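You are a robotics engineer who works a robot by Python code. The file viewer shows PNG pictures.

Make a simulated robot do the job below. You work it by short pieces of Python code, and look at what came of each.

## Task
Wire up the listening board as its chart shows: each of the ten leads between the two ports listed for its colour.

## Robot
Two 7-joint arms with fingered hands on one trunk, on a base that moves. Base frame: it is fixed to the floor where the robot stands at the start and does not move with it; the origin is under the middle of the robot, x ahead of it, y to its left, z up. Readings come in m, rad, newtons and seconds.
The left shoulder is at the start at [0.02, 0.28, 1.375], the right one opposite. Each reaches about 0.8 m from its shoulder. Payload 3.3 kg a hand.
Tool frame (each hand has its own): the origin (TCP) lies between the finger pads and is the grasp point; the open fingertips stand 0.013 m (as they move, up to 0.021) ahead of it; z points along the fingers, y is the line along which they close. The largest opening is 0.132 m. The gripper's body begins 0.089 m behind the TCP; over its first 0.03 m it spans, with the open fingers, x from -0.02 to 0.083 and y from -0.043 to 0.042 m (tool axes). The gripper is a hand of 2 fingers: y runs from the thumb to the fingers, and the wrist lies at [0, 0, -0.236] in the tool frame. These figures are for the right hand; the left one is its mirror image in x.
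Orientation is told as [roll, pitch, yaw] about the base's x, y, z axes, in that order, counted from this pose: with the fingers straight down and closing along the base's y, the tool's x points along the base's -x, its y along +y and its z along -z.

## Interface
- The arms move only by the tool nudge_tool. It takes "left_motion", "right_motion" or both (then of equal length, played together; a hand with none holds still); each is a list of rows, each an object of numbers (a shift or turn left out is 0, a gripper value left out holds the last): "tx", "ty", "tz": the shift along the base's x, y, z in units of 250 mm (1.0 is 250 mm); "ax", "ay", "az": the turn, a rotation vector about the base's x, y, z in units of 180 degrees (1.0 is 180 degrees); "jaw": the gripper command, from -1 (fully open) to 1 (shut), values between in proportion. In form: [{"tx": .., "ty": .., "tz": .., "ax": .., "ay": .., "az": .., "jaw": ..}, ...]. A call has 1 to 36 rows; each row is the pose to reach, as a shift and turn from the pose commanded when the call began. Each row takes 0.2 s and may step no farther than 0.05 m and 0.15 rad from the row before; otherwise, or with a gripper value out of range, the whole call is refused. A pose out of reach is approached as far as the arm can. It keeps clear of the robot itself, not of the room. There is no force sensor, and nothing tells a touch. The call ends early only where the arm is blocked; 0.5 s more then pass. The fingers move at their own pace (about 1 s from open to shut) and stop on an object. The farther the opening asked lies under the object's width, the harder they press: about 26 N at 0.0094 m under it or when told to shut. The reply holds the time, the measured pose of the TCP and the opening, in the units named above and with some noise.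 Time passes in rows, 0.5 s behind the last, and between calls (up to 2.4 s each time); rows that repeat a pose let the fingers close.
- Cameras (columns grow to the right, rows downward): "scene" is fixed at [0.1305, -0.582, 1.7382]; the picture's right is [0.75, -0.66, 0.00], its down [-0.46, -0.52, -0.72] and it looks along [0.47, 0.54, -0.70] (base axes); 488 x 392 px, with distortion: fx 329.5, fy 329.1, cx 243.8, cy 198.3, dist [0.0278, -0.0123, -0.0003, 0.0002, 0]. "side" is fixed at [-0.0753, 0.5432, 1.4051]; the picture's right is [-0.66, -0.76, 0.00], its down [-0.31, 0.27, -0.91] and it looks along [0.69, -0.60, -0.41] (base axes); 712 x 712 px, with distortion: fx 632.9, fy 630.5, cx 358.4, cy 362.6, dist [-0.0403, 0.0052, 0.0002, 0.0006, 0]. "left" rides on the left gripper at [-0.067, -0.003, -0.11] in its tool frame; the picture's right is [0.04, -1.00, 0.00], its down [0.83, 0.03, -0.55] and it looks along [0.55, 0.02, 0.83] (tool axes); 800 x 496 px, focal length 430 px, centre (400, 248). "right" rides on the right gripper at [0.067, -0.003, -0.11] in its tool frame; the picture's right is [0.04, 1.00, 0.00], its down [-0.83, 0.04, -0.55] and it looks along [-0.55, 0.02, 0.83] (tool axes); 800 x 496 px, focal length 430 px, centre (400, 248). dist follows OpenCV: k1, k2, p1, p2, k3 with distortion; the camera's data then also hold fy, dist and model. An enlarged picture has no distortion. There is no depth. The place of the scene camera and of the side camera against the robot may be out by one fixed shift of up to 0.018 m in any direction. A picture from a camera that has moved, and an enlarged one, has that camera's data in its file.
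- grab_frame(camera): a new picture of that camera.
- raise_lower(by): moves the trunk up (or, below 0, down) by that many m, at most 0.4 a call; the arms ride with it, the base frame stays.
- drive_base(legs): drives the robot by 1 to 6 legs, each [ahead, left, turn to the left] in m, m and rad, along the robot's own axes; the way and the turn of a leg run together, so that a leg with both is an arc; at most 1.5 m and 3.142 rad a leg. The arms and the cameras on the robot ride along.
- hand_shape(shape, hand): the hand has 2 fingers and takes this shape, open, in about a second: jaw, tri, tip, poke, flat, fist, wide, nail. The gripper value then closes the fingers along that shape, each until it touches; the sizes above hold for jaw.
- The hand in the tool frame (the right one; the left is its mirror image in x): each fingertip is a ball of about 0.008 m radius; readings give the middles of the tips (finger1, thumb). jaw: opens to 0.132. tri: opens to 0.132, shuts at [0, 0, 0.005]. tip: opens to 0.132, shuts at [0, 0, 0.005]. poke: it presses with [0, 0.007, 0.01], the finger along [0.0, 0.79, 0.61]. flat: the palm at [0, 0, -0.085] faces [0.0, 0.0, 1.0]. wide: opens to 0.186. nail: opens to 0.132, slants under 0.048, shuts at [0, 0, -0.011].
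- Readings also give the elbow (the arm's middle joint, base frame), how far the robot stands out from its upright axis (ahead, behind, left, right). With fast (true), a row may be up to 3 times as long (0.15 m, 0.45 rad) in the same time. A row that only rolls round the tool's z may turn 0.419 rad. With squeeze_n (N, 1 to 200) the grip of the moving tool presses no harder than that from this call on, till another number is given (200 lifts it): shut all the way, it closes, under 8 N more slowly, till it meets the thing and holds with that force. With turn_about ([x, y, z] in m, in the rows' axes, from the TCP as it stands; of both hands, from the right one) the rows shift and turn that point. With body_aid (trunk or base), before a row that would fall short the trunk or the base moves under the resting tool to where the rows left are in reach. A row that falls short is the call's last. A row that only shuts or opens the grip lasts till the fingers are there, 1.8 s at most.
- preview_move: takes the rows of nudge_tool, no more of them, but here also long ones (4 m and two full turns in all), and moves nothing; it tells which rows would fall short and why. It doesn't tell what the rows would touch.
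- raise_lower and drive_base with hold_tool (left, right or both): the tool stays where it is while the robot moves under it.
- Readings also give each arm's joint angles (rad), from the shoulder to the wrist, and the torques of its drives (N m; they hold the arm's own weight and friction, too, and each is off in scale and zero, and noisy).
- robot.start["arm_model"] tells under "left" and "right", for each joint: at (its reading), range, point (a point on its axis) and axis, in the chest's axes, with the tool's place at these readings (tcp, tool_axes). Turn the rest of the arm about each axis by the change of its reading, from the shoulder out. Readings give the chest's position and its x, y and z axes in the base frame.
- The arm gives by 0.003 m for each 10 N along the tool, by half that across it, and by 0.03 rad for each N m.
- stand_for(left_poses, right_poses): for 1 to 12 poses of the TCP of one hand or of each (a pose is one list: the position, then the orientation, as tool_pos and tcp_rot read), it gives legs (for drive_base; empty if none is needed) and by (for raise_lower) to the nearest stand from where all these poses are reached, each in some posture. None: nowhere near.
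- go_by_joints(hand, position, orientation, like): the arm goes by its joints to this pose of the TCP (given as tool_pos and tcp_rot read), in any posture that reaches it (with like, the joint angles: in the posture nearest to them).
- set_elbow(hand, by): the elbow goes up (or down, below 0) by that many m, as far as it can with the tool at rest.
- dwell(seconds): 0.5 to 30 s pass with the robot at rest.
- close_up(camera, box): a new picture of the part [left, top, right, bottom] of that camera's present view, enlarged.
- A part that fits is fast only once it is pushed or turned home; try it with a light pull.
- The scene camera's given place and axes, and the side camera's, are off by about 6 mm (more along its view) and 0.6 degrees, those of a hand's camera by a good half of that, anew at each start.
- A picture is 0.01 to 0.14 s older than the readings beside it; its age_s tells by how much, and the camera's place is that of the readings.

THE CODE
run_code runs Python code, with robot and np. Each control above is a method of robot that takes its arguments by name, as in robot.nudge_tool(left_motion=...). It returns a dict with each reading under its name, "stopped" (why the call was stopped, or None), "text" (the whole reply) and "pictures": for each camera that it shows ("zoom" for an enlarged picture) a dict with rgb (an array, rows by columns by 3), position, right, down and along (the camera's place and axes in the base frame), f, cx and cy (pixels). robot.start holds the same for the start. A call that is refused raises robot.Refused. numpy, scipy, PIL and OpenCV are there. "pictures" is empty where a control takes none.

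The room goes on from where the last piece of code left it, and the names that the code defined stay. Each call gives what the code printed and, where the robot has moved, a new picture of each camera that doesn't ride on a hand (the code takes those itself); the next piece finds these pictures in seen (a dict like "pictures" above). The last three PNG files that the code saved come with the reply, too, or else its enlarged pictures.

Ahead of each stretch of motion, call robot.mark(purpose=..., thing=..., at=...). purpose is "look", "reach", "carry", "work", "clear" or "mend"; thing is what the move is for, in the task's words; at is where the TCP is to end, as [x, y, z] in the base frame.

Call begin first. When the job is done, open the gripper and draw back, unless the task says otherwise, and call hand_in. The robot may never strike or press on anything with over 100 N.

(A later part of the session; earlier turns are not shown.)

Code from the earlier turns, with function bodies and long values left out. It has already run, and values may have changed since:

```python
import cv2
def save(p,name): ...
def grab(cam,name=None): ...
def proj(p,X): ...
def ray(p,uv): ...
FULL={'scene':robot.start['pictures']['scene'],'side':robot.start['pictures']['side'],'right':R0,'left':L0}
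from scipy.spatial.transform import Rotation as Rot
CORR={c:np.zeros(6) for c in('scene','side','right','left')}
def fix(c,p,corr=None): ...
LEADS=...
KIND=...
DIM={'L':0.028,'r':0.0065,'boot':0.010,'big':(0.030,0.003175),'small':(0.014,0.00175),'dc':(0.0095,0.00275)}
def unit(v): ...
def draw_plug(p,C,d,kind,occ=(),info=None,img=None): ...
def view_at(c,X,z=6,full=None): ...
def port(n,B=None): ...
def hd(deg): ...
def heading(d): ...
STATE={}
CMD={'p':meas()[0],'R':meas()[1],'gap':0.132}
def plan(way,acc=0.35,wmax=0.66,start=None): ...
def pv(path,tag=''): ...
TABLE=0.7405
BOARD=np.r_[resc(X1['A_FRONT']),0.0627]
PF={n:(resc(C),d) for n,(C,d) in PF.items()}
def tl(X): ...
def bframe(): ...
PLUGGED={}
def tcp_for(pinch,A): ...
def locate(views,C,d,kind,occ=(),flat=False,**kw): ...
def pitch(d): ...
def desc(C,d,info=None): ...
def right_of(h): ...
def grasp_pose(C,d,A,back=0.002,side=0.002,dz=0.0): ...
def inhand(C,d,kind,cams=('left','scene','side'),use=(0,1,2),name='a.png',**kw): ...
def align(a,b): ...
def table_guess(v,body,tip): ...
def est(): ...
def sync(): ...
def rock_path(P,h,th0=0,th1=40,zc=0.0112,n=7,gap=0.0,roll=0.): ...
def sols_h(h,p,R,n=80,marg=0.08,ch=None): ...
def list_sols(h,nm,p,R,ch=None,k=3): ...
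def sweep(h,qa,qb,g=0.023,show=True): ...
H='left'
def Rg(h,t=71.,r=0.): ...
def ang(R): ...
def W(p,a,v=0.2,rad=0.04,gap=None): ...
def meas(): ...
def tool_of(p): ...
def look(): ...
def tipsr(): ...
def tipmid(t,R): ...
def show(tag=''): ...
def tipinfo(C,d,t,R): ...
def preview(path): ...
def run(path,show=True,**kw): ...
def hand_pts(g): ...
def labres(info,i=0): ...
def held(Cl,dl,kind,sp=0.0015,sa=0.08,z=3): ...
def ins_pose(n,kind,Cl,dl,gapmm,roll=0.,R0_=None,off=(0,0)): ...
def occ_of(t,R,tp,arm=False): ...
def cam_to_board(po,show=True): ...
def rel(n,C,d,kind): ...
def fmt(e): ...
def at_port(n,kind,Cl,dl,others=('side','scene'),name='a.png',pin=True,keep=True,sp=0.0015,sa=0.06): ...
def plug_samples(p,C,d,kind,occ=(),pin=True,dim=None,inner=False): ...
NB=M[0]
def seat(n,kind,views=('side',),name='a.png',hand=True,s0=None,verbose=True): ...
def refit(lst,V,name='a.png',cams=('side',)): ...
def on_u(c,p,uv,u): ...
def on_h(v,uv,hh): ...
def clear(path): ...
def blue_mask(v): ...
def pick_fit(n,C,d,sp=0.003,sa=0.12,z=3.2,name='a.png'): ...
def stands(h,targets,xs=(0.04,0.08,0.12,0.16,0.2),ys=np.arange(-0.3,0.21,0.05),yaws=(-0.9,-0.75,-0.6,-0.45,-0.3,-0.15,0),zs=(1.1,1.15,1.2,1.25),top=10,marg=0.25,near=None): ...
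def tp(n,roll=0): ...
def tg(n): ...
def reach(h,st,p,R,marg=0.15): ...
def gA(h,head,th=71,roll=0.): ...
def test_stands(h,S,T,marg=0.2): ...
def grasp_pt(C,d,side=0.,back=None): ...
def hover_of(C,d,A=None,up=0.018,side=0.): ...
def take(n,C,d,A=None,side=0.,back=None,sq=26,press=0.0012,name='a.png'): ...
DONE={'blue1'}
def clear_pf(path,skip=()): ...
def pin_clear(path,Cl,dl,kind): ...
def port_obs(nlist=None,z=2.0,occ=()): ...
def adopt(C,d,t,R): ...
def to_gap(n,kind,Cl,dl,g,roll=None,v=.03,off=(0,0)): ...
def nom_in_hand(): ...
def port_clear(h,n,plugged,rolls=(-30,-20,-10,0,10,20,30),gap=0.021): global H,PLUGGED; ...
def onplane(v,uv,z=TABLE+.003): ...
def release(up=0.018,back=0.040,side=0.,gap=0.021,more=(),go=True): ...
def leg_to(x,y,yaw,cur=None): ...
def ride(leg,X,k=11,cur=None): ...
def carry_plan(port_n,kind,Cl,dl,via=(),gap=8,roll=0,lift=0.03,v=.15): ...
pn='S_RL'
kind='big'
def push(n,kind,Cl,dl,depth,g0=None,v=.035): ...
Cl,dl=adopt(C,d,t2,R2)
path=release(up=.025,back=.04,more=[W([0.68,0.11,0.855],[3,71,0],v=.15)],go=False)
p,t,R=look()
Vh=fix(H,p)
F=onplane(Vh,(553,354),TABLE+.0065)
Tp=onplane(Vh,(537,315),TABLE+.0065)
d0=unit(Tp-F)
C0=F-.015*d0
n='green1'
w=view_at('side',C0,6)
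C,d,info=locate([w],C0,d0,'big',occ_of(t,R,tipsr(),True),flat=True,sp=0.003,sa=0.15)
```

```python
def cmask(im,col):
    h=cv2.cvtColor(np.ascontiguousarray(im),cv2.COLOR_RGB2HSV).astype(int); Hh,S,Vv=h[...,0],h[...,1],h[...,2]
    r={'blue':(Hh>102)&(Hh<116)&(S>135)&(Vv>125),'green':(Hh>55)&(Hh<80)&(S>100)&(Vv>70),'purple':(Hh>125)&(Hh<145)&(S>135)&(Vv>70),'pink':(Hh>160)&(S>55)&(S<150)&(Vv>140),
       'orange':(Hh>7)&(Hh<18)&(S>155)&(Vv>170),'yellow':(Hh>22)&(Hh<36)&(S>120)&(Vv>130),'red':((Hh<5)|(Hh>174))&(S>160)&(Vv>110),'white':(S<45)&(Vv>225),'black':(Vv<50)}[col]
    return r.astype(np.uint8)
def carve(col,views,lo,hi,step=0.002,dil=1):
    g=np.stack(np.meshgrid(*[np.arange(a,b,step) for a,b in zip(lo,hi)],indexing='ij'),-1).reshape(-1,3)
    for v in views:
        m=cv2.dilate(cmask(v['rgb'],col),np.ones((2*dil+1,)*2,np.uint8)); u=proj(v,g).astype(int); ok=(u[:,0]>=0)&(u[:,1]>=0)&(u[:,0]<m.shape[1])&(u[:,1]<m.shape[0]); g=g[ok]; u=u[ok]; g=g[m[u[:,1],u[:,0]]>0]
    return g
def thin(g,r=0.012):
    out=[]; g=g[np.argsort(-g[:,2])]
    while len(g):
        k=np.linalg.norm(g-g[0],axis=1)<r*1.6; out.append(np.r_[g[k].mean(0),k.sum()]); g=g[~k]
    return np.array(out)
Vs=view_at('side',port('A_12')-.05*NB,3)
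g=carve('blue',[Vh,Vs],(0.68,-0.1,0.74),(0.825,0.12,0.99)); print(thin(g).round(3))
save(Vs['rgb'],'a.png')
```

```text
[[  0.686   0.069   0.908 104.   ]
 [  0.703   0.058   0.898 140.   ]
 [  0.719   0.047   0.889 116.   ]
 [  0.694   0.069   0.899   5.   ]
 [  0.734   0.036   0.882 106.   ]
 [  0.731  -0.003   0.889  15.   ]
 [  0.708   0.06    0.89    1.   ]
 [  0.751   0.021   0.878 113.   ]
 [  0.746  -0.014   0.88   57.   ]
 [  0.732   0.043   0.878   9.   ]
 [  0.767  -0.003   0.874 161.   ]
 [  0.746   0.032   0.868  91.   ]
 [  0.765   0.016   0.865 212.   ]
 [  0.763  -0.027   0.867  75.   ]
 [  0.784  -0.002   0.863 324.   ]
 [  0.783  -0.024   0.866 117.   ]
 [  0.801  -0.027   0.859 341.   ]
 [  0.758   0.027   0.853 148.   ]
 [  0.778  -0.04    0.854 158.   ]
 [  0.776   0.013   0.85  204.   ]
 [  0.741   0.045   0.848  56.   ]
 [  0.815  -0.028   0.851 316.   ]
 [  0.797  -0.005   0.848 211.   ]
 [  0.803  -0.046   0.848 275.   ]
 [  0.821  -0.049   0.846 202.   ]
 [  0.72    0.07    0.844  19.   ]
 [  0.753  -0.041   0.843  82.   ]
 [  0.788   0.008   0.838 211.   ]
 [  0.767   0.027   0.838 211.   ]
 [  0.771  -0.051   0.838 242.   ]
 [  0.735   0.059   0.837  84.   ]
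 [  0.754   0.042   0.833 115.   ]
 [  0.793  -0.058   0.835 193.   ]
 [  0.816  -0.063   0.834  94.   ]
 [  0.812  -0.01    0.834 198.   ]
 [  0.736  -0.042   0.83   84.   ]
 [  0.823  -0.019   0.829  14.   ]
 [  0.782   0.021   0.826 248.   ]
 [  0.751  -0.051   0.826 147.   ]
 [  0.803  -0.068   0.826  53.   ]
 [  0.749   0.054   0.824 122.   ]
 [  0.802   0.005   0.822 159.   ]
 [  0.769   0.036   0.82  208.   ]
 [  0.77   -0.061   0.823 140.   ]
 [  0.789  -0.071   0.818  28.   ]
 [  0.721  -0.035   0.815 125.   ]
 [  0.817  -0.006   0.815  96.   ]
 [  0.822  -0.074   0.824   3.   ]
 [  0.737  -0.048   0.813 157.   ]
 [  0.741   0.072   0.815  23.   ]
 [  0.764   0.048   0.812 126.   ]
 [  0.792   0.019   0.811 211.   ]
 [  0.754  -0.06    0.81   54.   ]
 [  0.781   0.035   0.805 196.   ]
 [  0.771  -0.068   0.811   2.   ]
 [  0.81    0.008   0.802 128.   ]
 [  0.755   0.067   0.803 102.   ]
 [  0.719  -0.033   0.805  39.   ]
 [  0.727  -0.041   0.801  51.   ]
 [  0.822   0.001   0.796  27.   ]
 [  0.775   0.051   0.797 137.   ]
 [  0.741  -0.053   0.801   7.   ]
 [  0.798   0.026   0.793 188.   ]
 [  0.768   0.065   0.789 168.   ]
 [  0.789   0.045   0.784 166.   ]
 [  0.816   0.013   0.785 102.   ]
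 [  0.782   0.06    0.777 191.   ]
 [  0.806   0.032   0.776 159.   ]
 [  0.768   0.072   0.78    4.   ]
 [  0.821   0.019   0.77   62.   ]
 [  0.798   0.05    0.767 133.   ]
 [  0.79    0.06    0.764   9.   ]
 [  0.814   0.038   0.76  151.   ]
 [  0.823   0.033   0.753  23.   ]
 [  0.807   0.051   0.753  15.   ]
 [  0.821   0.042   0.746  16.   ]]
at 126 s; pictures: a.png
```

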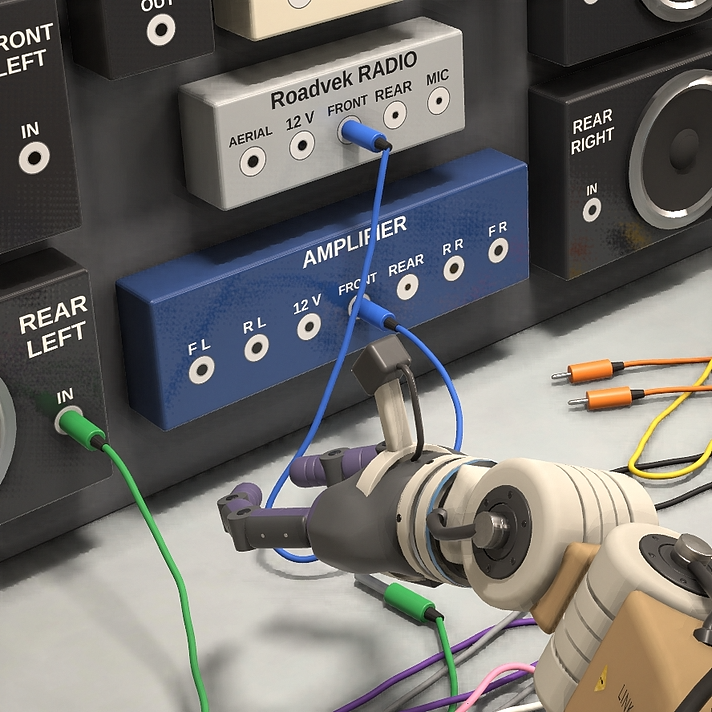

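```python
def tri_poly(v1,P1,v2,P2):
    P1=np.array(P1,float); s=np.linspace(0,len(P1)-1,400); Q=np.c_[np.interp(s,range(len(P1)),P1[:,0]),np.interp(s,range(len(P1)),P1[:,1])]
    rs=[ray(v1,q) for q in Q]; o1=rs[0][0]; D1=np.array([r[1] for r in rs]); out=[]
    for q in P2:
        o2,d2=ray(v2,q); nn=np.cross(D1,d2); dist=np.abs(nn@(o2-o1))/np.linalg.norm(nn,axis=1); j=dist.argmin()
        ab=np.linalg.lstsq(np.c_[D1[j],-d2],o2-o1,rcond=None)[0]; out.append(np.r_[o2+ab[1]*d2,dist[j]])
    return np.array(out)
B=tri_poly(Vs,[(388,150),(380,200),(365,280),(345,350),(318,420),(295,460),(270,505),(272,540),(295,558),(315,558)],Vh,[(700,0),(660,42),(610,92),(560,135),(510,168),(482,195)]); print(B.round(3)); print(port('A_RL'),port('A_12'))
b,M=bframe(); print((((B[:,:3]-b)@M.T)*1000).round(0))
```

```text
[[ 0.788 -0.007  0.87   0.   ]
 [ 0.778  0.006  0.858  0.   ]
 [ 0.78   0.017  0.834  0.   ]
 [ 0.776  0.035  0.813  0.   ]
 [ 0.757  0.061  0.808  0.   ]
 [ 0.769  0.07   0.777  0.   ]]
[0.84149324 0.02985988 0.84234532] [ 0.84395258 -0.01006445  0.84234532]
[[-56.  46.  28.]
 [-65.  60.  16.]
 [-62.  71.  -8.]
 [-65.  89. -30.]
 [-83. 117. -34.]
 [-70. 125. -65.]]
at 126 s; pictures: none, as the robot has not moved
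```

```python
def approach(n,A=None,side=0.,via=(),gap=0.021,z=None,v=.18,go=True,sp=0.002,sa=0.08):
    C,d=PF[n]; t,R=sync(); A=list(A or [heading(d),71,0]); A[0]=ang(R)[0]+(A[0]-ang(R)[0]+180)%360-180 if not via else via[-1]['a'][0]+(A[0]-via[-1]['a'][0]+180)%360-180
    ph,A=hover_of(C,d,A,side=side); p1=tcp_for(grasp_pt(C,d,side),A)
    path=plan(list(via)+[W(ph+[0,0,.03]-.004*hd(A[0]),A,v=v,rad=.03,gap=gap),W(ph,A,v=.08)]); print(clear(path),clear_pf(path+[(p1,Rg(*A),gap)],[n])); ok=pv(path+[(p1,Rg(*A),gap)])
    if not(go and ok): return path
    robot.mark(purpose='reach',thing=n[:-1]+' lead, plug',at=[float(x) for x in p1]); run(path)
    C,d,info=pick_fit(n,C,d,sp=sp,sa=sa,z=2.4 if KIND[n[:-1]]=='big' else 3.0); t,R=show(); return C,d
C,d=approach('green1')
```

```text
{'board': (141.4, 'F0', 0), 'table': (18.3, 'T0', 6), 'plugs': (104.9, 'F0', 'S_RL', 0)} (24.6, 'T1', 'grey2', 7)
 8 every row is in reach
t 127.6 rows 7 at [0.6593 0.0338 0.7683] [10.4 71.4  0. ] err [-0.5  0.2  0.8] gap 0.021 q [-0.29  0.12 -0.13  1.69  0.78 -0.23  1.78]
green1 C [0.6759 0.0362 0.7459] head 10.0 pitch 0.8 inl [106]/[110] med [0.022]
 pic [0.6586 0.0332 0.7687] [10.3 71.4  0. ] err [-1.2 -0.3  1.2] tips [[17.6, 4.5], [-17.6, 4.0]]
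at 128 s; pictures: scene, side, a.png
```

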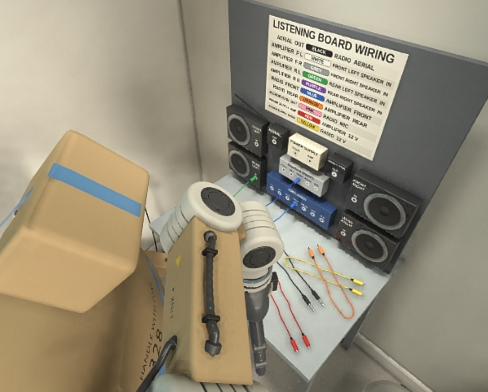

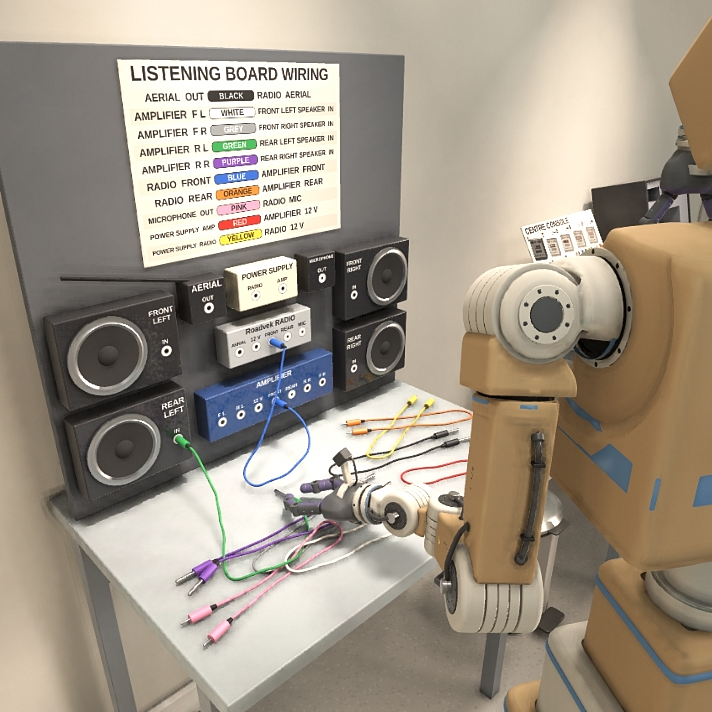

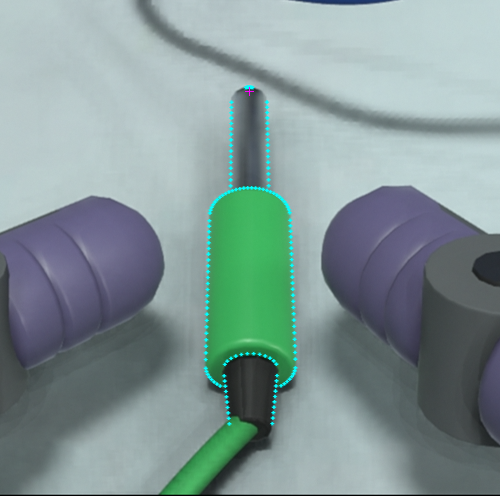

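```python
n='green1'; Cl,dl=take(n,C,d); print(Cl,dl)
pn='A_RL'; kind='big'
def carry_plan(port_n,kind,Cl,dl,via=(),gap=8,roll=0,lift=0.03,v=.15,pre=(.025,0,0),first=(0,0)):
    b,M=bframe(); t,R=sync(); R0=Rot.from_rotvec(np.radians(roll)*M[0]).as_matrix()@Rg(np.degrees(BOARD[3]),71,0)
    pi,Ri=ins_pose(port_n,kind,Cl,dl,gap,R0_=R0); Ai=ang(Ri); A0=ang(R); Ai[0]=A0[0]+(Ai[0]-A0[0]+180)%360-180
    way=[W(t+[first[0],first[1],lift],A0,v=.06,rad=.02)]+[W(p_,A0+(Ai-A0)*f,v=v,rad=.05) for p_,f in via]+[W(pi-pre[0]*M[0]+pre[1]*M[1]+pre[2]*M[2],Ai,v=v,rad=.02),W(pi,Ai,v=.05)]
    path=plan(way); print(clear(path),'pin',pin_clear(path,Cl,dl,kind)); ok=pv(path); return path,ok
path,ok=carry_plan(pn,kind,Cl,dl,via=[([0.675,0.05,0.855],.7)],pre=(.012,.02,.008))
```

```text
{'board': (170.2, 'T0', 1), 'table': (-0.9, 'T0', 3), 'plugs': (161.0, 'T0', 'A_FRONT', 0)}
t 129.6 rows 7 at [0.6651 0.0328 0.7504] [10.2 71.  -0.2] err [-0.1 -2.1  2.1] gap 0.0073 q [-0.26  0.12 -0.12  1.59  0.75 -0.19  1.83]
held C [0.6753 0.0347 0.7461] head 8.7 pitch 1.2 inl [88]/[89] med [0.021] {0: -0.0, 1: 0.01, 2: -0.01, 3: -0.02, 4: 0.02, 5: -0.03, 6: -0.06}
tip along -5.9 radial 12.6 up 2.1; tip along -5.6 radial 12.9 up 2.3; 
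[ 0.00023116 -0.00016754  0.01121684] [-0.34641839 -0.02818058  0.93765673]
{'board': (50.0, 'T0', 10), 'table': (8.6, 'T0', 0), 'plugs': (51.7, 'T0', 'A_FRONT', 10)} pin (4.8, 10)
 11 every row is in reach
at 130 s; pictures: scene, side, a.png
```

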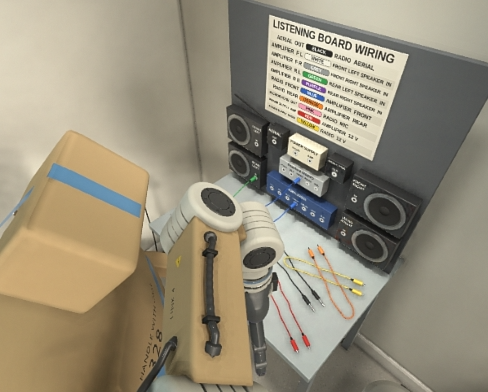

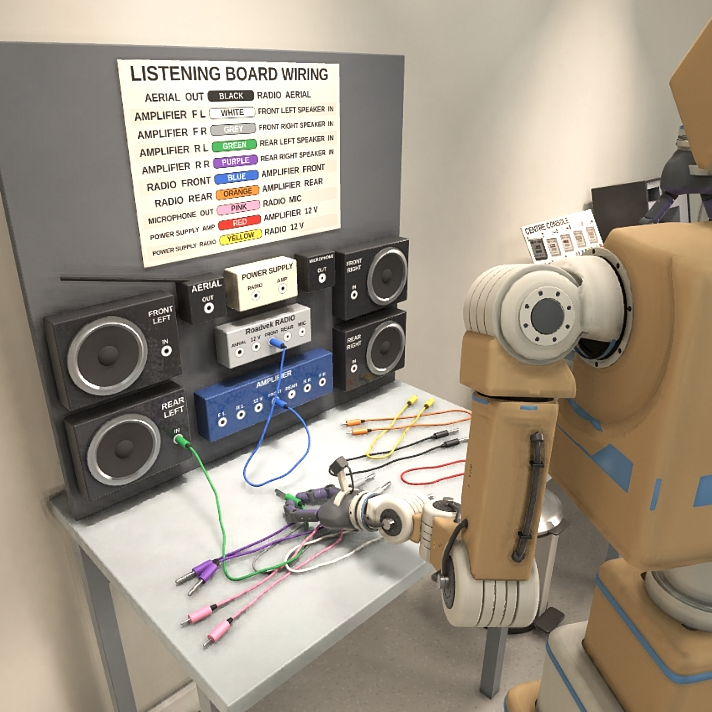

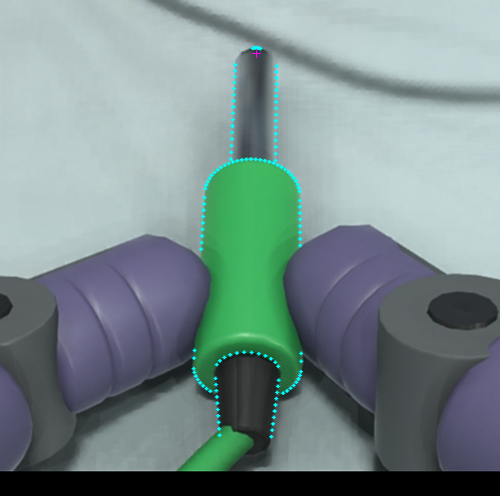

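```python
path,ok=carry_plan(pn,kind,Cl,dl,via=[([0.66,0.05,0.85],.6)],pre=(.012,.02,.008),first=(-.008,0.002))
assert ok
robot.mark(purpose='carry',thing='green lead to AMPLIFIER RL',at=[float(x) for x in ins_pose(pn,kind,Cl,dl,-30)[0]])
run(path)
C,d,t2,R2,e1=at_port(pn,kind,Cl,dl,sa=0.1)
```

```text
{'board': (50.0, 'T0', 10), 'table': (8.7, 'T0', 0), 'plugs': (51.7, 'T0', 'A_FRONT', 10)} pin (4.8, 10)
 11 every row is in reach
t 132.3 rows 11 at [0.7782 0.0282 0.8442] [ 4.9 70.   0.1] err [ 0.   2.4 -2.2] gap 0.0078 q [-0.03  0.33 -0.04  1.7   0.53 -0.58  1.84]
ports ['A_FL', 'A_RL', 'A_12', 'A_REAR'] cam shift [ 0.4 -0.4 -0.6  0.9  0.1 -2.2] rms 0.6
hand only: gap 7.6 left 0.99 up -2.76 yaw 0.0 pitch 0.1 [87] [88]
joint:     gap 8.2 left 0.98 up -2.61 yaw 0.1 pitch -0.6 [77, 58, 44] [83, 81, 69] [0.024, 0.043, 0.085]
tip along -5.1 radial 11.1 up 2.4; tip along -4.4 radial 13.1 up 1.7;
at 133 s; pictures: scene, side, a.png
```

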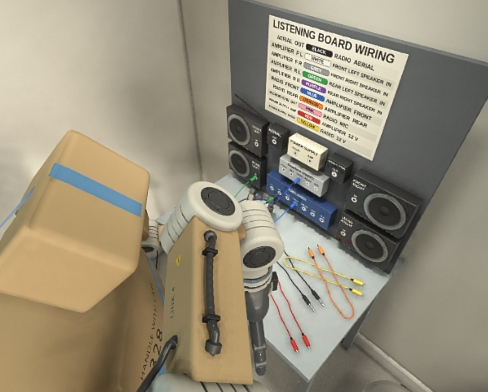

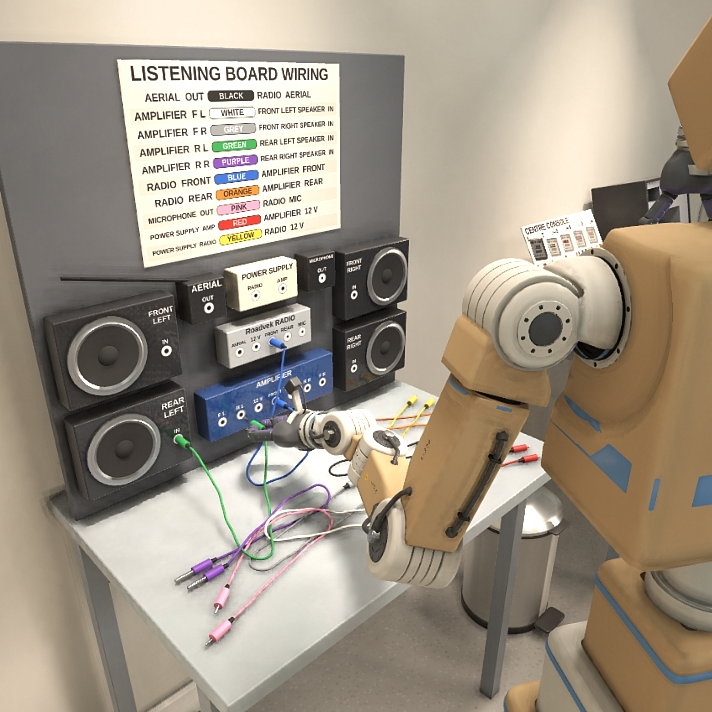

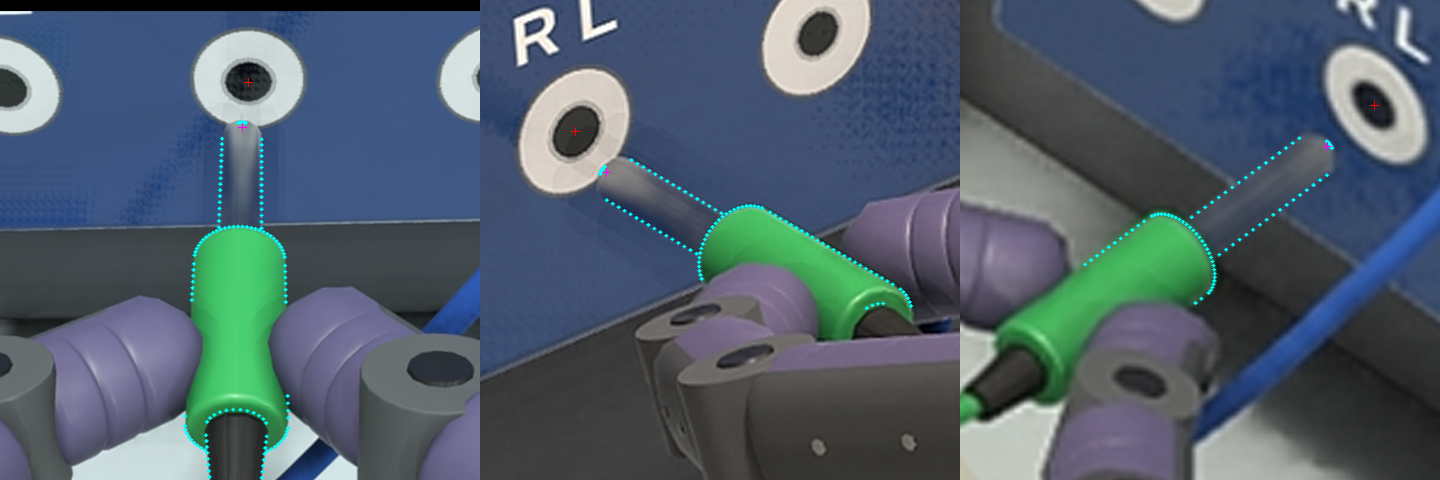

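```python
def finish(pn,kind,C,d,t2,R2,extra=6.5,tol=1.0,others=('side','scene'),views=('side','scene')):
    Cl,dl=adopt(C,d,t2,R2); to_gap(pn,kind,Cl,dl,2.5)
    C,d,t2,R2,e1=at_port(pn,kind,Cl,dl,name='b.png',others=others,sp=0.001,sa=0.04); e=rel(pn,C,d,kind); Cl2,dl2=adopt(C,d,t2,R2); eh=rel(pn,*e1,kind)
    dd=np.linalg.norm((Cl2+dl2*(.015+DIM[kind][0]))-(Cl+dl*(.015+DIM[kind][0])))*1000; print('tip changed in hand by',round(dd,2))
    if np.hypot(e[1],e[2])>tol*1.3 or max(abs(e[3:]))>2.5 or e[0]<0.5 or dd>1.2: print('NOT PUSHED'); return Cl2,dl2,False
    col=[c for c,v in LEADS.items() if pn in v][0]
    robot.mark(purpose='work',thing=f'push {col} plug into its port',at=[float(x) for x in ins_pose(pn,kind,Cl2,dl2,-DIM[kind][0]*1000,R0_=R2)[0]])
    push(pn,kind,Cl2,dl2,DIM[kind][0]*1000+extra); seat(pn,kind,views=views); show(); return Cl2,dl2,True
Cl,dl,ok=finish(pn,kind,C,d,t2,R2)
```

```text
{'board': (43.5, 'T0', 1), 'table': (95.7, 'T0', 0), 'plugs': (47.8, 'T1', 'A_FRONT', 1)}
t 133.7 rows 2 at [0.7855 0.0276 0.847 ] [ 4.8 69.8  0.1] err [0.6 1.6 1.1] gap 0.0078 q [-0.01  0.34 -0.03  1.68  0.52 -0.59  1.84]
ports ['A_FL', 'A_12', 'A_REAR'] cam shift [ 0.2  0.9 -0.8 -0.5  0.  -0.6] rms 0.4
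hand only: gap 1.3 left 0.44 up -0.74 yaw 0.1 pitch 0.5 [90] [92]
joint:     gap 1.9 left 0.46 up -0.77 yaw 0.1 pitch -0.4 [85, 67, 33] [87, 77, 66] [0.027, 0.048, 0.12]
tip along -5.9 radial 11.5 up 2.5; tip along -5.2 radial 12.7 up 1.8; 
tip changed in hand by 0.85
{'board': (5.2, 'T0', 7), 'table': (96.8, 'T0', 0), 'plugs': (28.0, 'T1', 'A_FRONT', 7)}
t 135.9 rows 8 at [0.8196 0.0288 0.8454] [ 5.  70.4  0.1] err [-3.5  0.1 -0.7] gap 0.0091 q [ 0.1   0.37 -0.03  1.53  0.45 -0.55  1.91]
A_RL stands out by mm [0.2, -0.1, 0.4]
 pic [0.8184 0.0294 0.846 ] [ 4.8 70.5  0.1] err [-4.7  0.7 -0. ] tips [[11.1, 4.3], [-10.6, 3.9]]
at 136 s; pictures: scene, side, b.png, a.png
```

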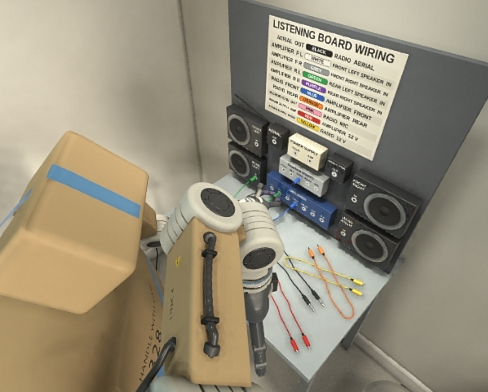

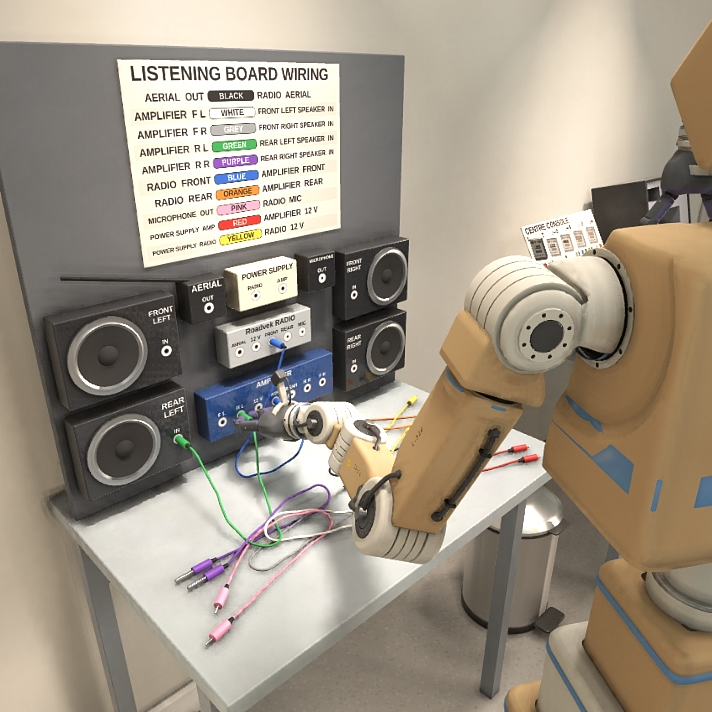

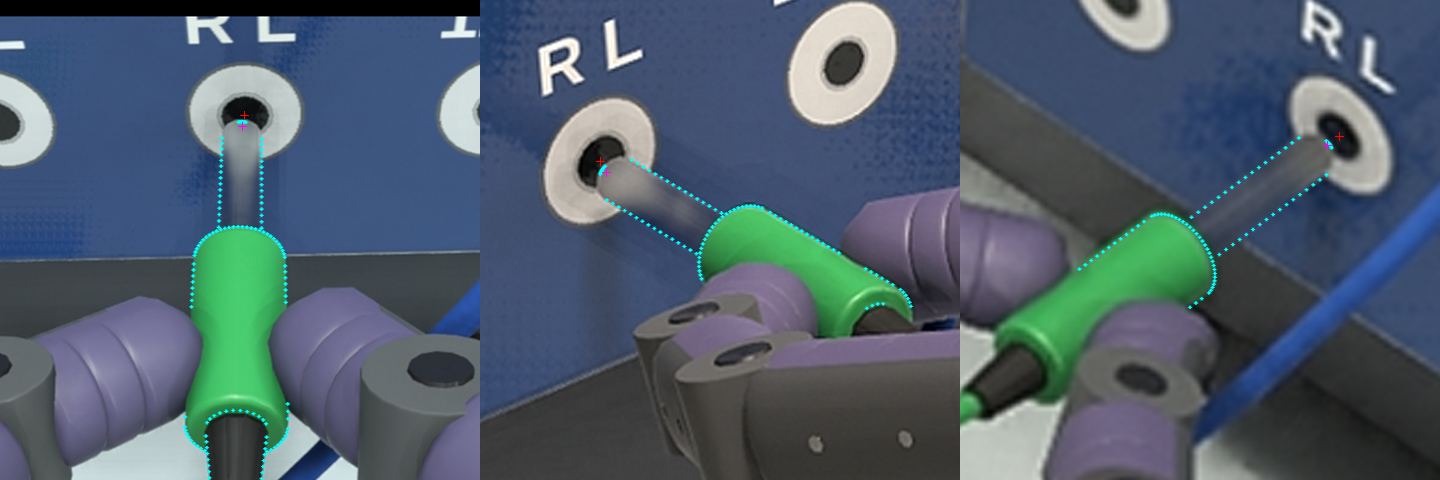

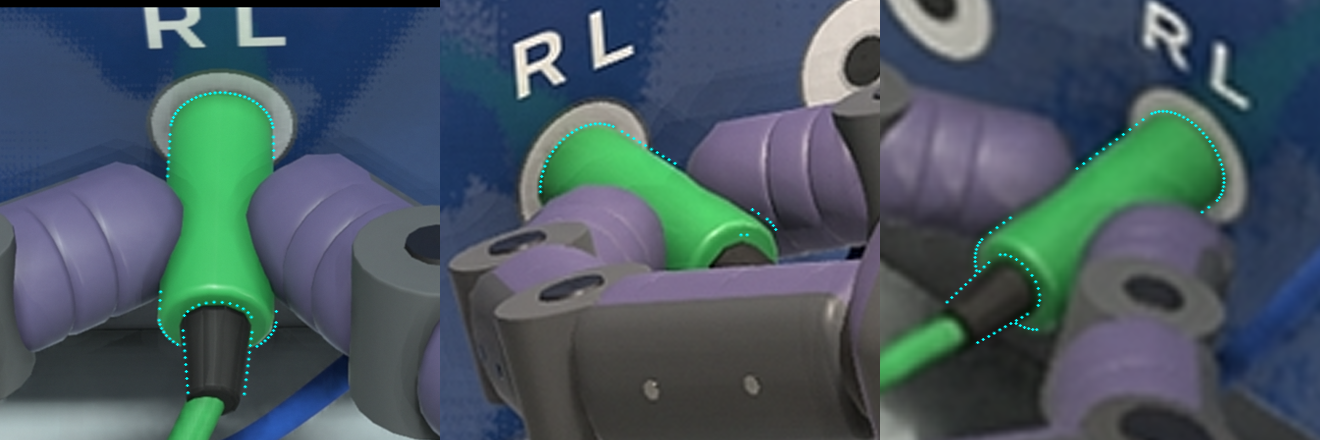

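```python
push(pn,kind,Cl,dl,38.5,v=.02); seat(pn,kind,views=('side','scene')); t,R=show()
```

```text
{'board': (3.2, 'T0', 0), 'table': (96.8, 'T0', 0), 'plugs': (27.3, 'T1', 'A_FRONT', 0)}
t 136.2 rows 1 at [0.82   0.0286 0.8456] [ 4.7 70.4  0.1] err [-5.  -0.3 -0.5] gap 0.0093 q [ 0.1   0.37 -0.03  1.52  0.45 -0.55  1.91]
A_RL stands out by mm [0.1, -0.1, 0.2]
 pic [0.8188 0.0278 0.8459] [ 4.8 70.3  0.1] err [-6.2 -1.1 -0.2] tips [[11.1, 4.3], [-10.6, 3.9]]
at 136 s; pictures: scene, side, a.png
```

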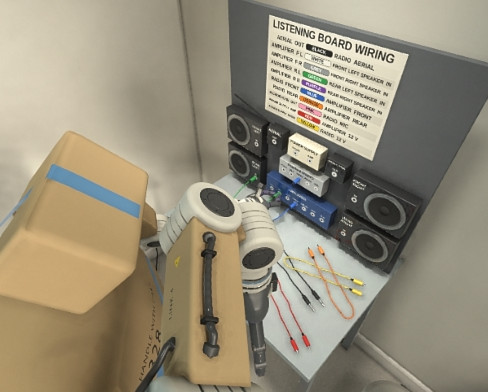

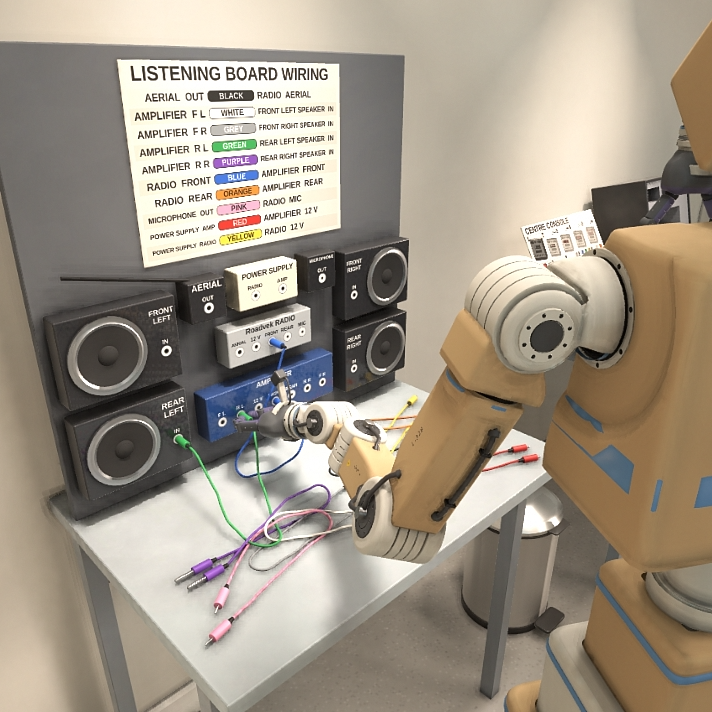

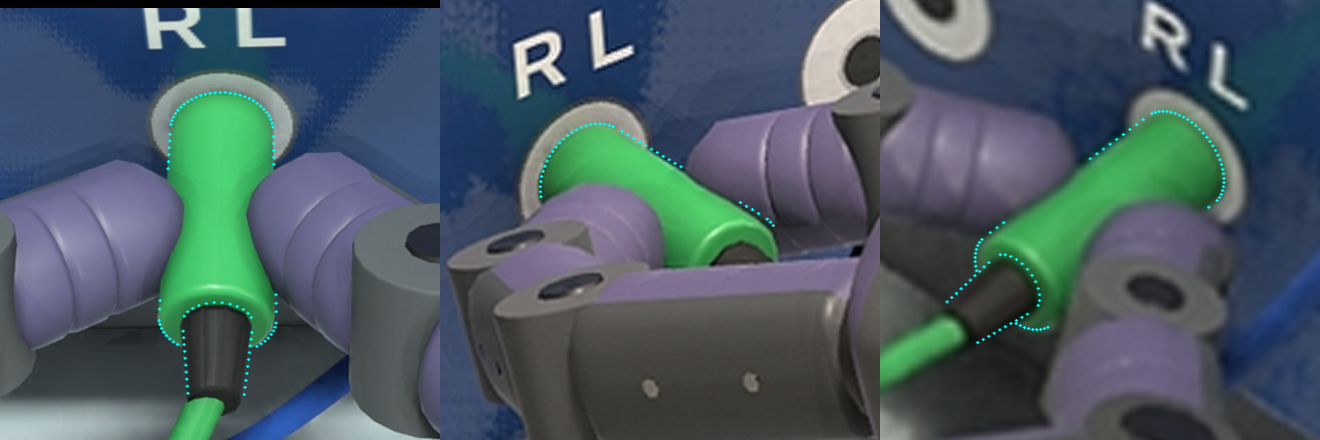

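```python
PLUGGED[pn]='green'; DONE.add('green1')
FULL['right']=grab('right'); save(FULL['right']['rgb'],'a.png'); print(CORR.keys())
Vr=fix('right',FULL['right']); print([(n,proj(Vr,PF[n][0]).round()) for n in ('white1','white2','grey1','grey2','red1','red2')])
```

```text
dict_keys(['scene', 'side', 'right', 'left'])
[('white1', array([680.,  85.])), ('white2', array([684., 114.])), ('grey1', array([715., 145.])), ('grey2', array([720., 168.])), ('red1', array([470., 171.])), ('red2', array([469., 196.]))]
at 136 s; pictures: a.png
```

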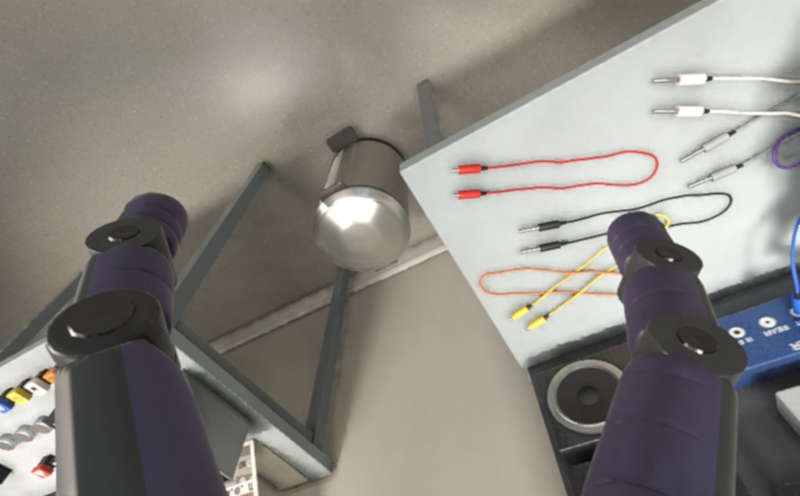

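```python
refit([('white1',(692,80),(653,81)),('white2',(690,111),(653,112)),('grey1',(716,143),(682,159)),('grey2',(725,172),(689,186))],Vr,cams=('right',))
```

```text
white1 C [ 0.4952 -0.1045  0.7459] head -114.3 pitch -0.1 inl [101]/[107] med [0.041] off face 0.354
white2 C [ 0.5345 -0.111   0.7459] head -116.5 pitch 0.0 inl [107]/[111] med [0.039] off face 0.315
grey1 C [ 0.5927 -0.0848  0.7459] head -79.6 pitch 0.2 inl [110]/[116] med [0.03] off face 0.255
grey2 C [ 0.6435 -0.0787  0.7459] head -88.4 pitch 0.2 inl [99]/[119] med [0.026] off face 0.204
at 136 s; pictures: a.png
```

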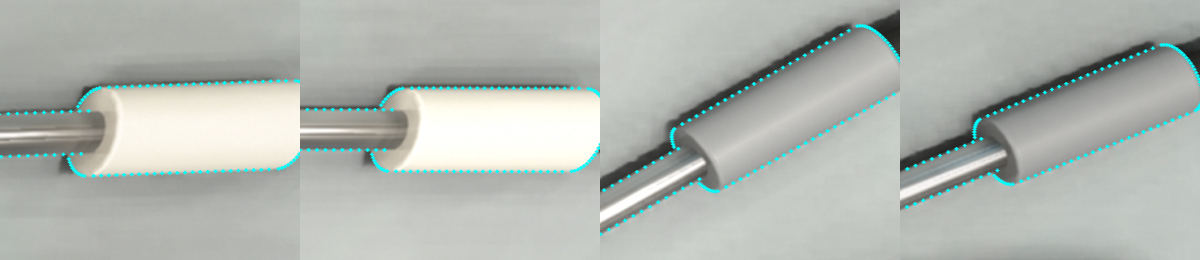

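```python
cur=STATE['robot x, y, heading']+[STATE['chest position'][2]]
test_stands('left',[cur,[0.12,-0.15,-0.7,1.18],[0.14,-0.15,-0.6,1.15]],tg('white1')+tg('white2')+tg('grey1')+tg('grey2')+tg('red1')+tg('red2')+tp('A_FL')+tp('S_FL'))
n='white2'; C,d=PF[n]
for dh in (0,-8,8):
  for ro in (0,8,15):
    A=[heading(d)+dh,71,ro]; p1=tcp_for(grasp_pt(C,d),A); print(dh,ro,clear_pf([(p1,Rg(*A),0.021)],[n]),clear([(p1,Rg(*A),0.021)])['table'])
```

```text
[ 0.1038 -0.1968 -0.501   1.2046] ['red2']
[ 0.12 -0.15 -0.7   1.18] ['S_FL', 'S_FL-']
[ 0.14 -0.15 -0.6   1.15] ['S_FL', 'S_FL-']
0 0 (-2.9, 'F1', 'grey1', 0) (0.3, 'T0', 0)
0 8 (-0.7, 'T0', 'white1', 0) (-2.2, 'T0', 0)
0 15 (-1.0, 'T0', 'white1', 0) (-4.4, 'T0', 0)
-8 0 (-2.8, 'F1', 'grey1', 0) (0.3, 'T0', 0)
-8 8 (2.7, 'T0', 'white1', 0) (-2.2, 'T0', 0)
-8 15 (2.8, 'T0', 'white1', 0) (-4.4, 'T0', 0)
8 0 (-2.7, 'F1', 'grey1', 0) (0.3, 'T0', 0)
8 8 (-4.3, 'T0', 'white1', 0) (-2.2, 'T0', 0)
8 15 (-5.2, 'T0', 'white1', 0) (-4.4, 'T0', 0)
at 136 s; pictures: none, as the robot has not moved
```

```python
def clear_pf(path,skip=(),all_=False):
    best={}
    for i,(p,R,g) in enumerate(path):
        c,r,nm=hand_pts(max(g,0.013)); Xw=c@R.T+p
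        for n,(Cp,dp) in PF.items():
            if n in DONE or n in skip or np.linalg.norm(Cp-p)>0.35: continue
            s=(Xw-Cp)@dp; rad=np.linalg.norm(Xw-Cp-s[:,None]*dp,axis=1); L,rp=DIM[KIND[n[:-1]]]
            dd=np.min([np.hypot(np.maximum(0,np.maximum(a-s,s-b)),np.maximum(0,rad-rr)) for a,b,rr in((-.015,.015,.0065),(-.025,0,.0035),(0,.015+L,rp))],0)-r; j=dd.argmin()
            if dd[j]*1000<best.get(n,(999,))[0]: best[n]=(round(float(dd[j]*1000),1),nm[j],n,i)
    o=sorted(best.values()); return o[:2]
for dh in (0,-6):
  for ti,ro in ((71,0),(67,0),(67,3),(64,0),(69,4)):
    A=[heading(d)+dh,ti,ro]; p1=tcp_for(grasp_pt(C,d),A); print(dh,ti,ro,clear_pf([(p1,Rg(*A),0.021)],[n]),clear([(p1,Rg(*A),0.021)])['table'])
```

```text
0 71 0 [(-2.9, 'F1', 'grey1', 0), (4.2, 'T0', 'white1', 0)] (0.3, 'T0', 0)
0 67 0 [(-0.4, 'F1', 'grey1', 0), (4.4, 'T0', 'white1', 0)] (0.3, 'T0', 0)
0 67 3 [(1.7, 'F1', 'grey1', 0), (3.6, 'T0', 'white1', 0)] (-0.6, 'T0', 0)
0 64 0 [(1.0, 'F1', 'grey1', 0), (4.6, 'T0', 'white1', 0)] (0.3, 'T0', 0)
0 69 4 [(1.4, 'F1', 'grey1', 0), (3.3, 'T0', 'white1', 0)] (-1.0, 'T0', 0)
-6 71 0 [(-2.9, 'F1', 'grey1', 0), (6.0, 'T0', 'white1', 0)] (0.3, 'T0', 0)
-6 67 0 [(-0.4, 'F1', 'grey1', 0), (6.1, 'T0', 'white1', 0)] (0.3, 'T0', 0)
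-6 67 3 [(2.0, 'F1', 'grey1', 0), (5.6, 'T0', 'white1', 0)] (-0.6, 'T0', 0)
-6 64 0 [(1.5, 'F1', 'grey1', 0), (6.2, 'T0', 'white1', 0)] (0.3, 'T0', 0)
-6 69 4 [(1.5, 'F1', 'grey1', 0), (5.5, 'T0', 'white1', 0)] (-1.0, 'T0', 0)
at 136 s; pictures: none, as the robot has not moved
```

```python
def leave_to(n,A=None,side=0.,via=(),gap=0.021,up=.025,back=.04,lside=0.,v=.2,go=True,sp=0.003,sa=0.08,mark=None):
    """let go of the seated plug and go on to the hover behind plug n"""
    C,d=PF[n]; A=list(A or [heading(d),71,0]); h0=via[-1]['a'][0] if via else ang(CMD['R'])[0]; A[0]=h0+(A[0]-h0+180)%360-180
    ph,A=hover_of(C,d,A,side=side); p1=tcp_for(grasp_pt(C,d,side),A)
    path=release(up=up,back=back,side=lside,gap=gap,more=list(via)+[W(ph+[0,0,.035]-.004*hd(A[0]),A,v=v,rad=.03),W(ph,A,v=.08)],go=False)
    print(clear_pf(path+[(p1,Rg(*A),gap)],[n])); ok=pv((path+[(p1,Rg(*A),gap)])[-36:] if len(path)<36 else path[:36])
    if not(go and ok): return path
    return go_leave(n,path,p1,sp,sa)
def go_leave(n,path,p1,sp=0.003,sa=0.08):
    C,d=PF[n]; b,M=bframe(); k=[i for i,x in enumerate(path) if (path[0][0]-x[0])@M[0]>.03][0]
    robot.mark(purpose='reach',thing='let go of the seated plug, on to the next '+n[:-1]+' plug',at=[float(x) for x in p1]); run(path)
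    for c in ('side','scene'): FULL[c]=grab(c)
    C,d,info=pick_fit(n,C,d,sp=sp,sa=sa,z=2.4 if KIND[n[:-1]]=='big' else 3.0); t,R=show(); return C,d
A=[heading(d),68,3]
path=leave_to(n,A,via=[W([0.70,0.02,0.895],[-12,71,0],v=.2,rad=.05),W([0.57,-0.08,0.875],[-92,69,2],v=.2,rad=.05)],go=False)
```

```text
lag 5.7 {'board': (8.1, 'T0', 0), 'table': (17.4, 'T0', 23), 'plugs': (3.4, 'F0', 'A_RL', 0)}
[(1.2, 'F1', 'grey1', 25), (3.6, 'T0', 'white1', 25)]
 26 every row is in reach
at 136 s; pictures: scene, side
```

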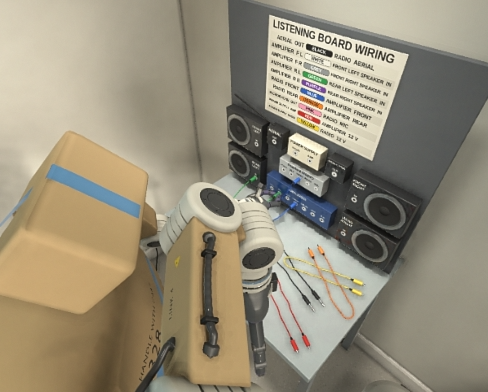

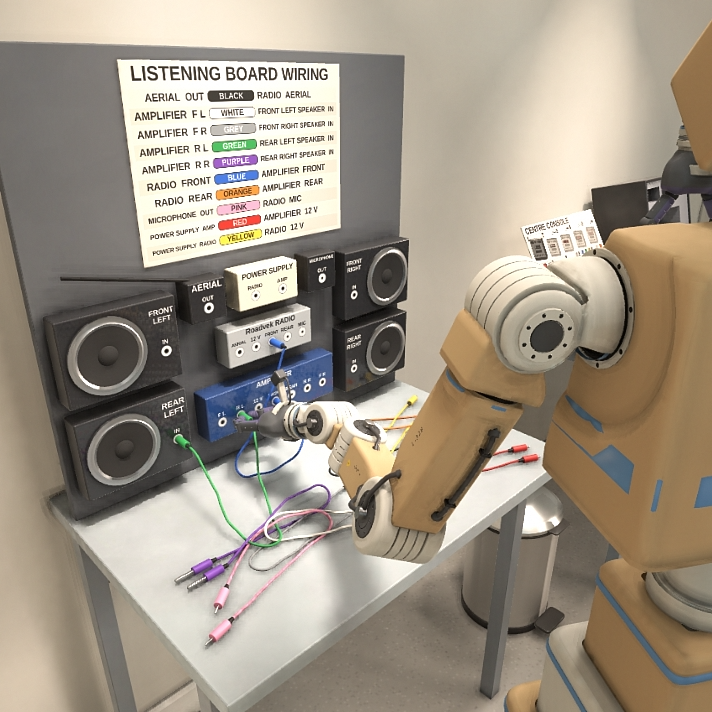

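```python
def let_go(pn,up=.025,back=.04,side=0.,gap=0.021,views=('side','scene'),name='b.png'):
    col=[c for c,v in LEADS.items() if pn in v][0]; PLUGGED[pn]=col
    path=release(up=up,back=back,side=side,gap=gap,go=False); robot.mark(purpose='clear',thing=col+' plug, seated',at=[float(x) for x in path[-1][0]]); run(path)
    for c in ('side','scene'): FULL[c]=grab(c)
    return seat(pn,KIND[col],views=views,name=name)
let_go('A_RL')
C,d=approach('white2',A=[heading(PF['white2'][1]),68,3],via=[W([0.70,0.02,0.895],[-12,71,0],v=.2,rad=.05),W([0.57,-0.08,0.875],[-92,69,2],v=.2,rad=.05)],sp=0.003)
```

```text
lag 5.7 {'board': (8.1, 'T0', 0), 'table': (96.8, 'T0', 0), 'plugs': (3.4, 'F0', 'A_RL', 0)}
t 138.7 rows 7 at [0.7786 0.0275 0.8712] [ 4.8 70.4 -0. ] err [-1.6  1.4  0.1] gap 0.0212 q [-0.03  0.35 -0.03  1.78  0.55 -0.66  1.8 ]
A_RL stands out by mm [0.1, -0.3, 0.0]
{'board': (58.0, 'T0', 0), 'table': (17.4, 'T0', 19), 'plugs': (31.4, 'T0', 'A_RL', 0)} [(1.2, 'F1', 'grey1', 20), (3.6, 'T0', 'white1', 20)]
 21 every row is in reach
t 143.7 rows 20 at [ 0.5418 -0.0965  0.7678] [-116.7   68.3    3.1] err [-0.2  0.7  0.1] gap 0.0211 q [ 0.82  0.83 -1.47  0.76 -0.96  1.18  1.41]
white2 C [ 0.5388 -0.1127  0.7459] head -116.5 pitch 0.5 inl [121]/[125] med [0.022]
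 pic [ 0.5427 -0.0982  0.767 ] [-116.6   68.3    3.2] err [ 0.8 -1.1 -0.8] tips [[18.9, 4.7], [-19.6, 4.9]]
at 144 s; pictures: scene, side, b.png, a.png
```

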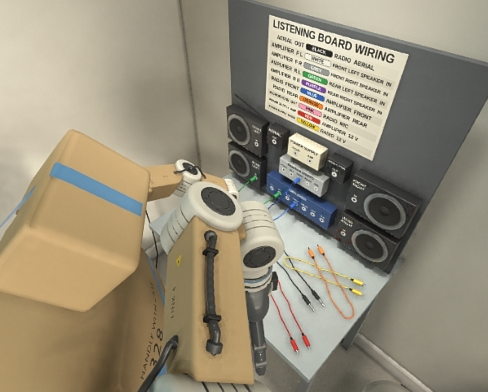

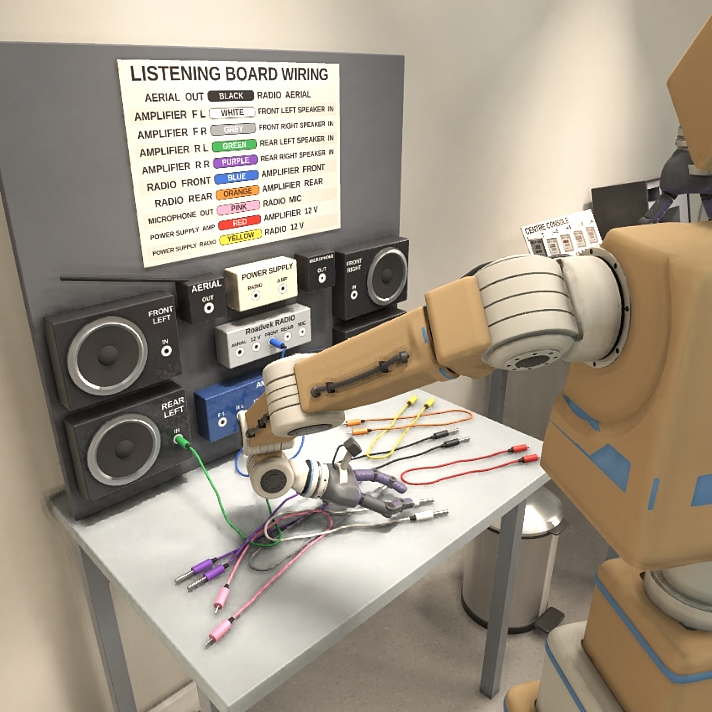

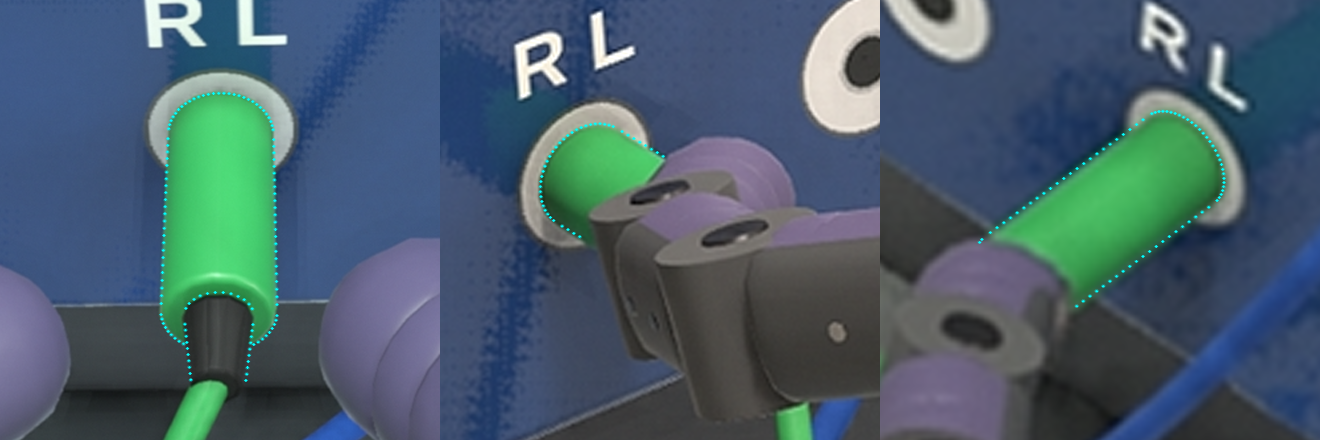

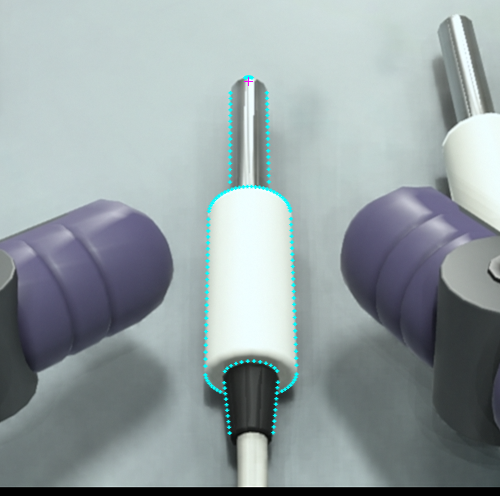

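```python
n='white2'; Cl,dl=take(n,C,d,A=[heading(d),68,3]); print(Cl,dl)
pn='A_FL'; kind='big'
path,ok=carry_plan(pn,kind,Cl,dl,via=[([0.565,-0.075,0.86],.17),([0.68,0.06,0.885],.88)],pre=(.022,.004,.008),roll=-10,v=.2)
pe,Re=ins_pose(pn,kind,Cl,dl,-30,R0_=path[-1][1]); print(clear([(pe,Re,.013),(pe,Re,.021)]))
```

```text
{'board': (142.7, 'wrist', 0), 'table': (-1.8, 'T0', 3), 'plugs': (108.8, 'wrist', 'S_RL', 0)}
t 146.1 rows 7 at [ 0.5434 -0.1037  0.7518] [-116.2   68.1    2.8] err [-0.6 -0.4  3.3] gap 0.0072 q [ 0.83  0.75 -1.56  0.64 -0.88  1.25  1.45]
held C [ 0.5396 -0.1123  0.746 ] head -116.8 pitch 0.5 inl [93]/[97] med [0.043] {0: -0.01, 1: 0.01, 2: -0.01, 3: -0.06, 4: 0.02, 5: -0.01, 6: -0.07}
tip along -4.8 radial 10.8 up 2.7; tip along -5.5 radial 11.7 up 1.6; 
[ 0.00043903 -0.00063135  0.01001232] [-0.38380924 -0.00784462  0.92337908]
{'board': (49.1, 'T0', 21), 'table': (8.8, 'T0', 0), 'plugs': (19.6, 'T0', 'A_RL', 21)} pin (4.8, 21)
 22 every row is in reach
{'board': (11.0, 'T0', 1), 'table': (94.1, 'F0', 1), 'plugs': (4.9, 'T0', 'A_RL', 1)}
at 146 s; pictures: scene, side, a.png
```

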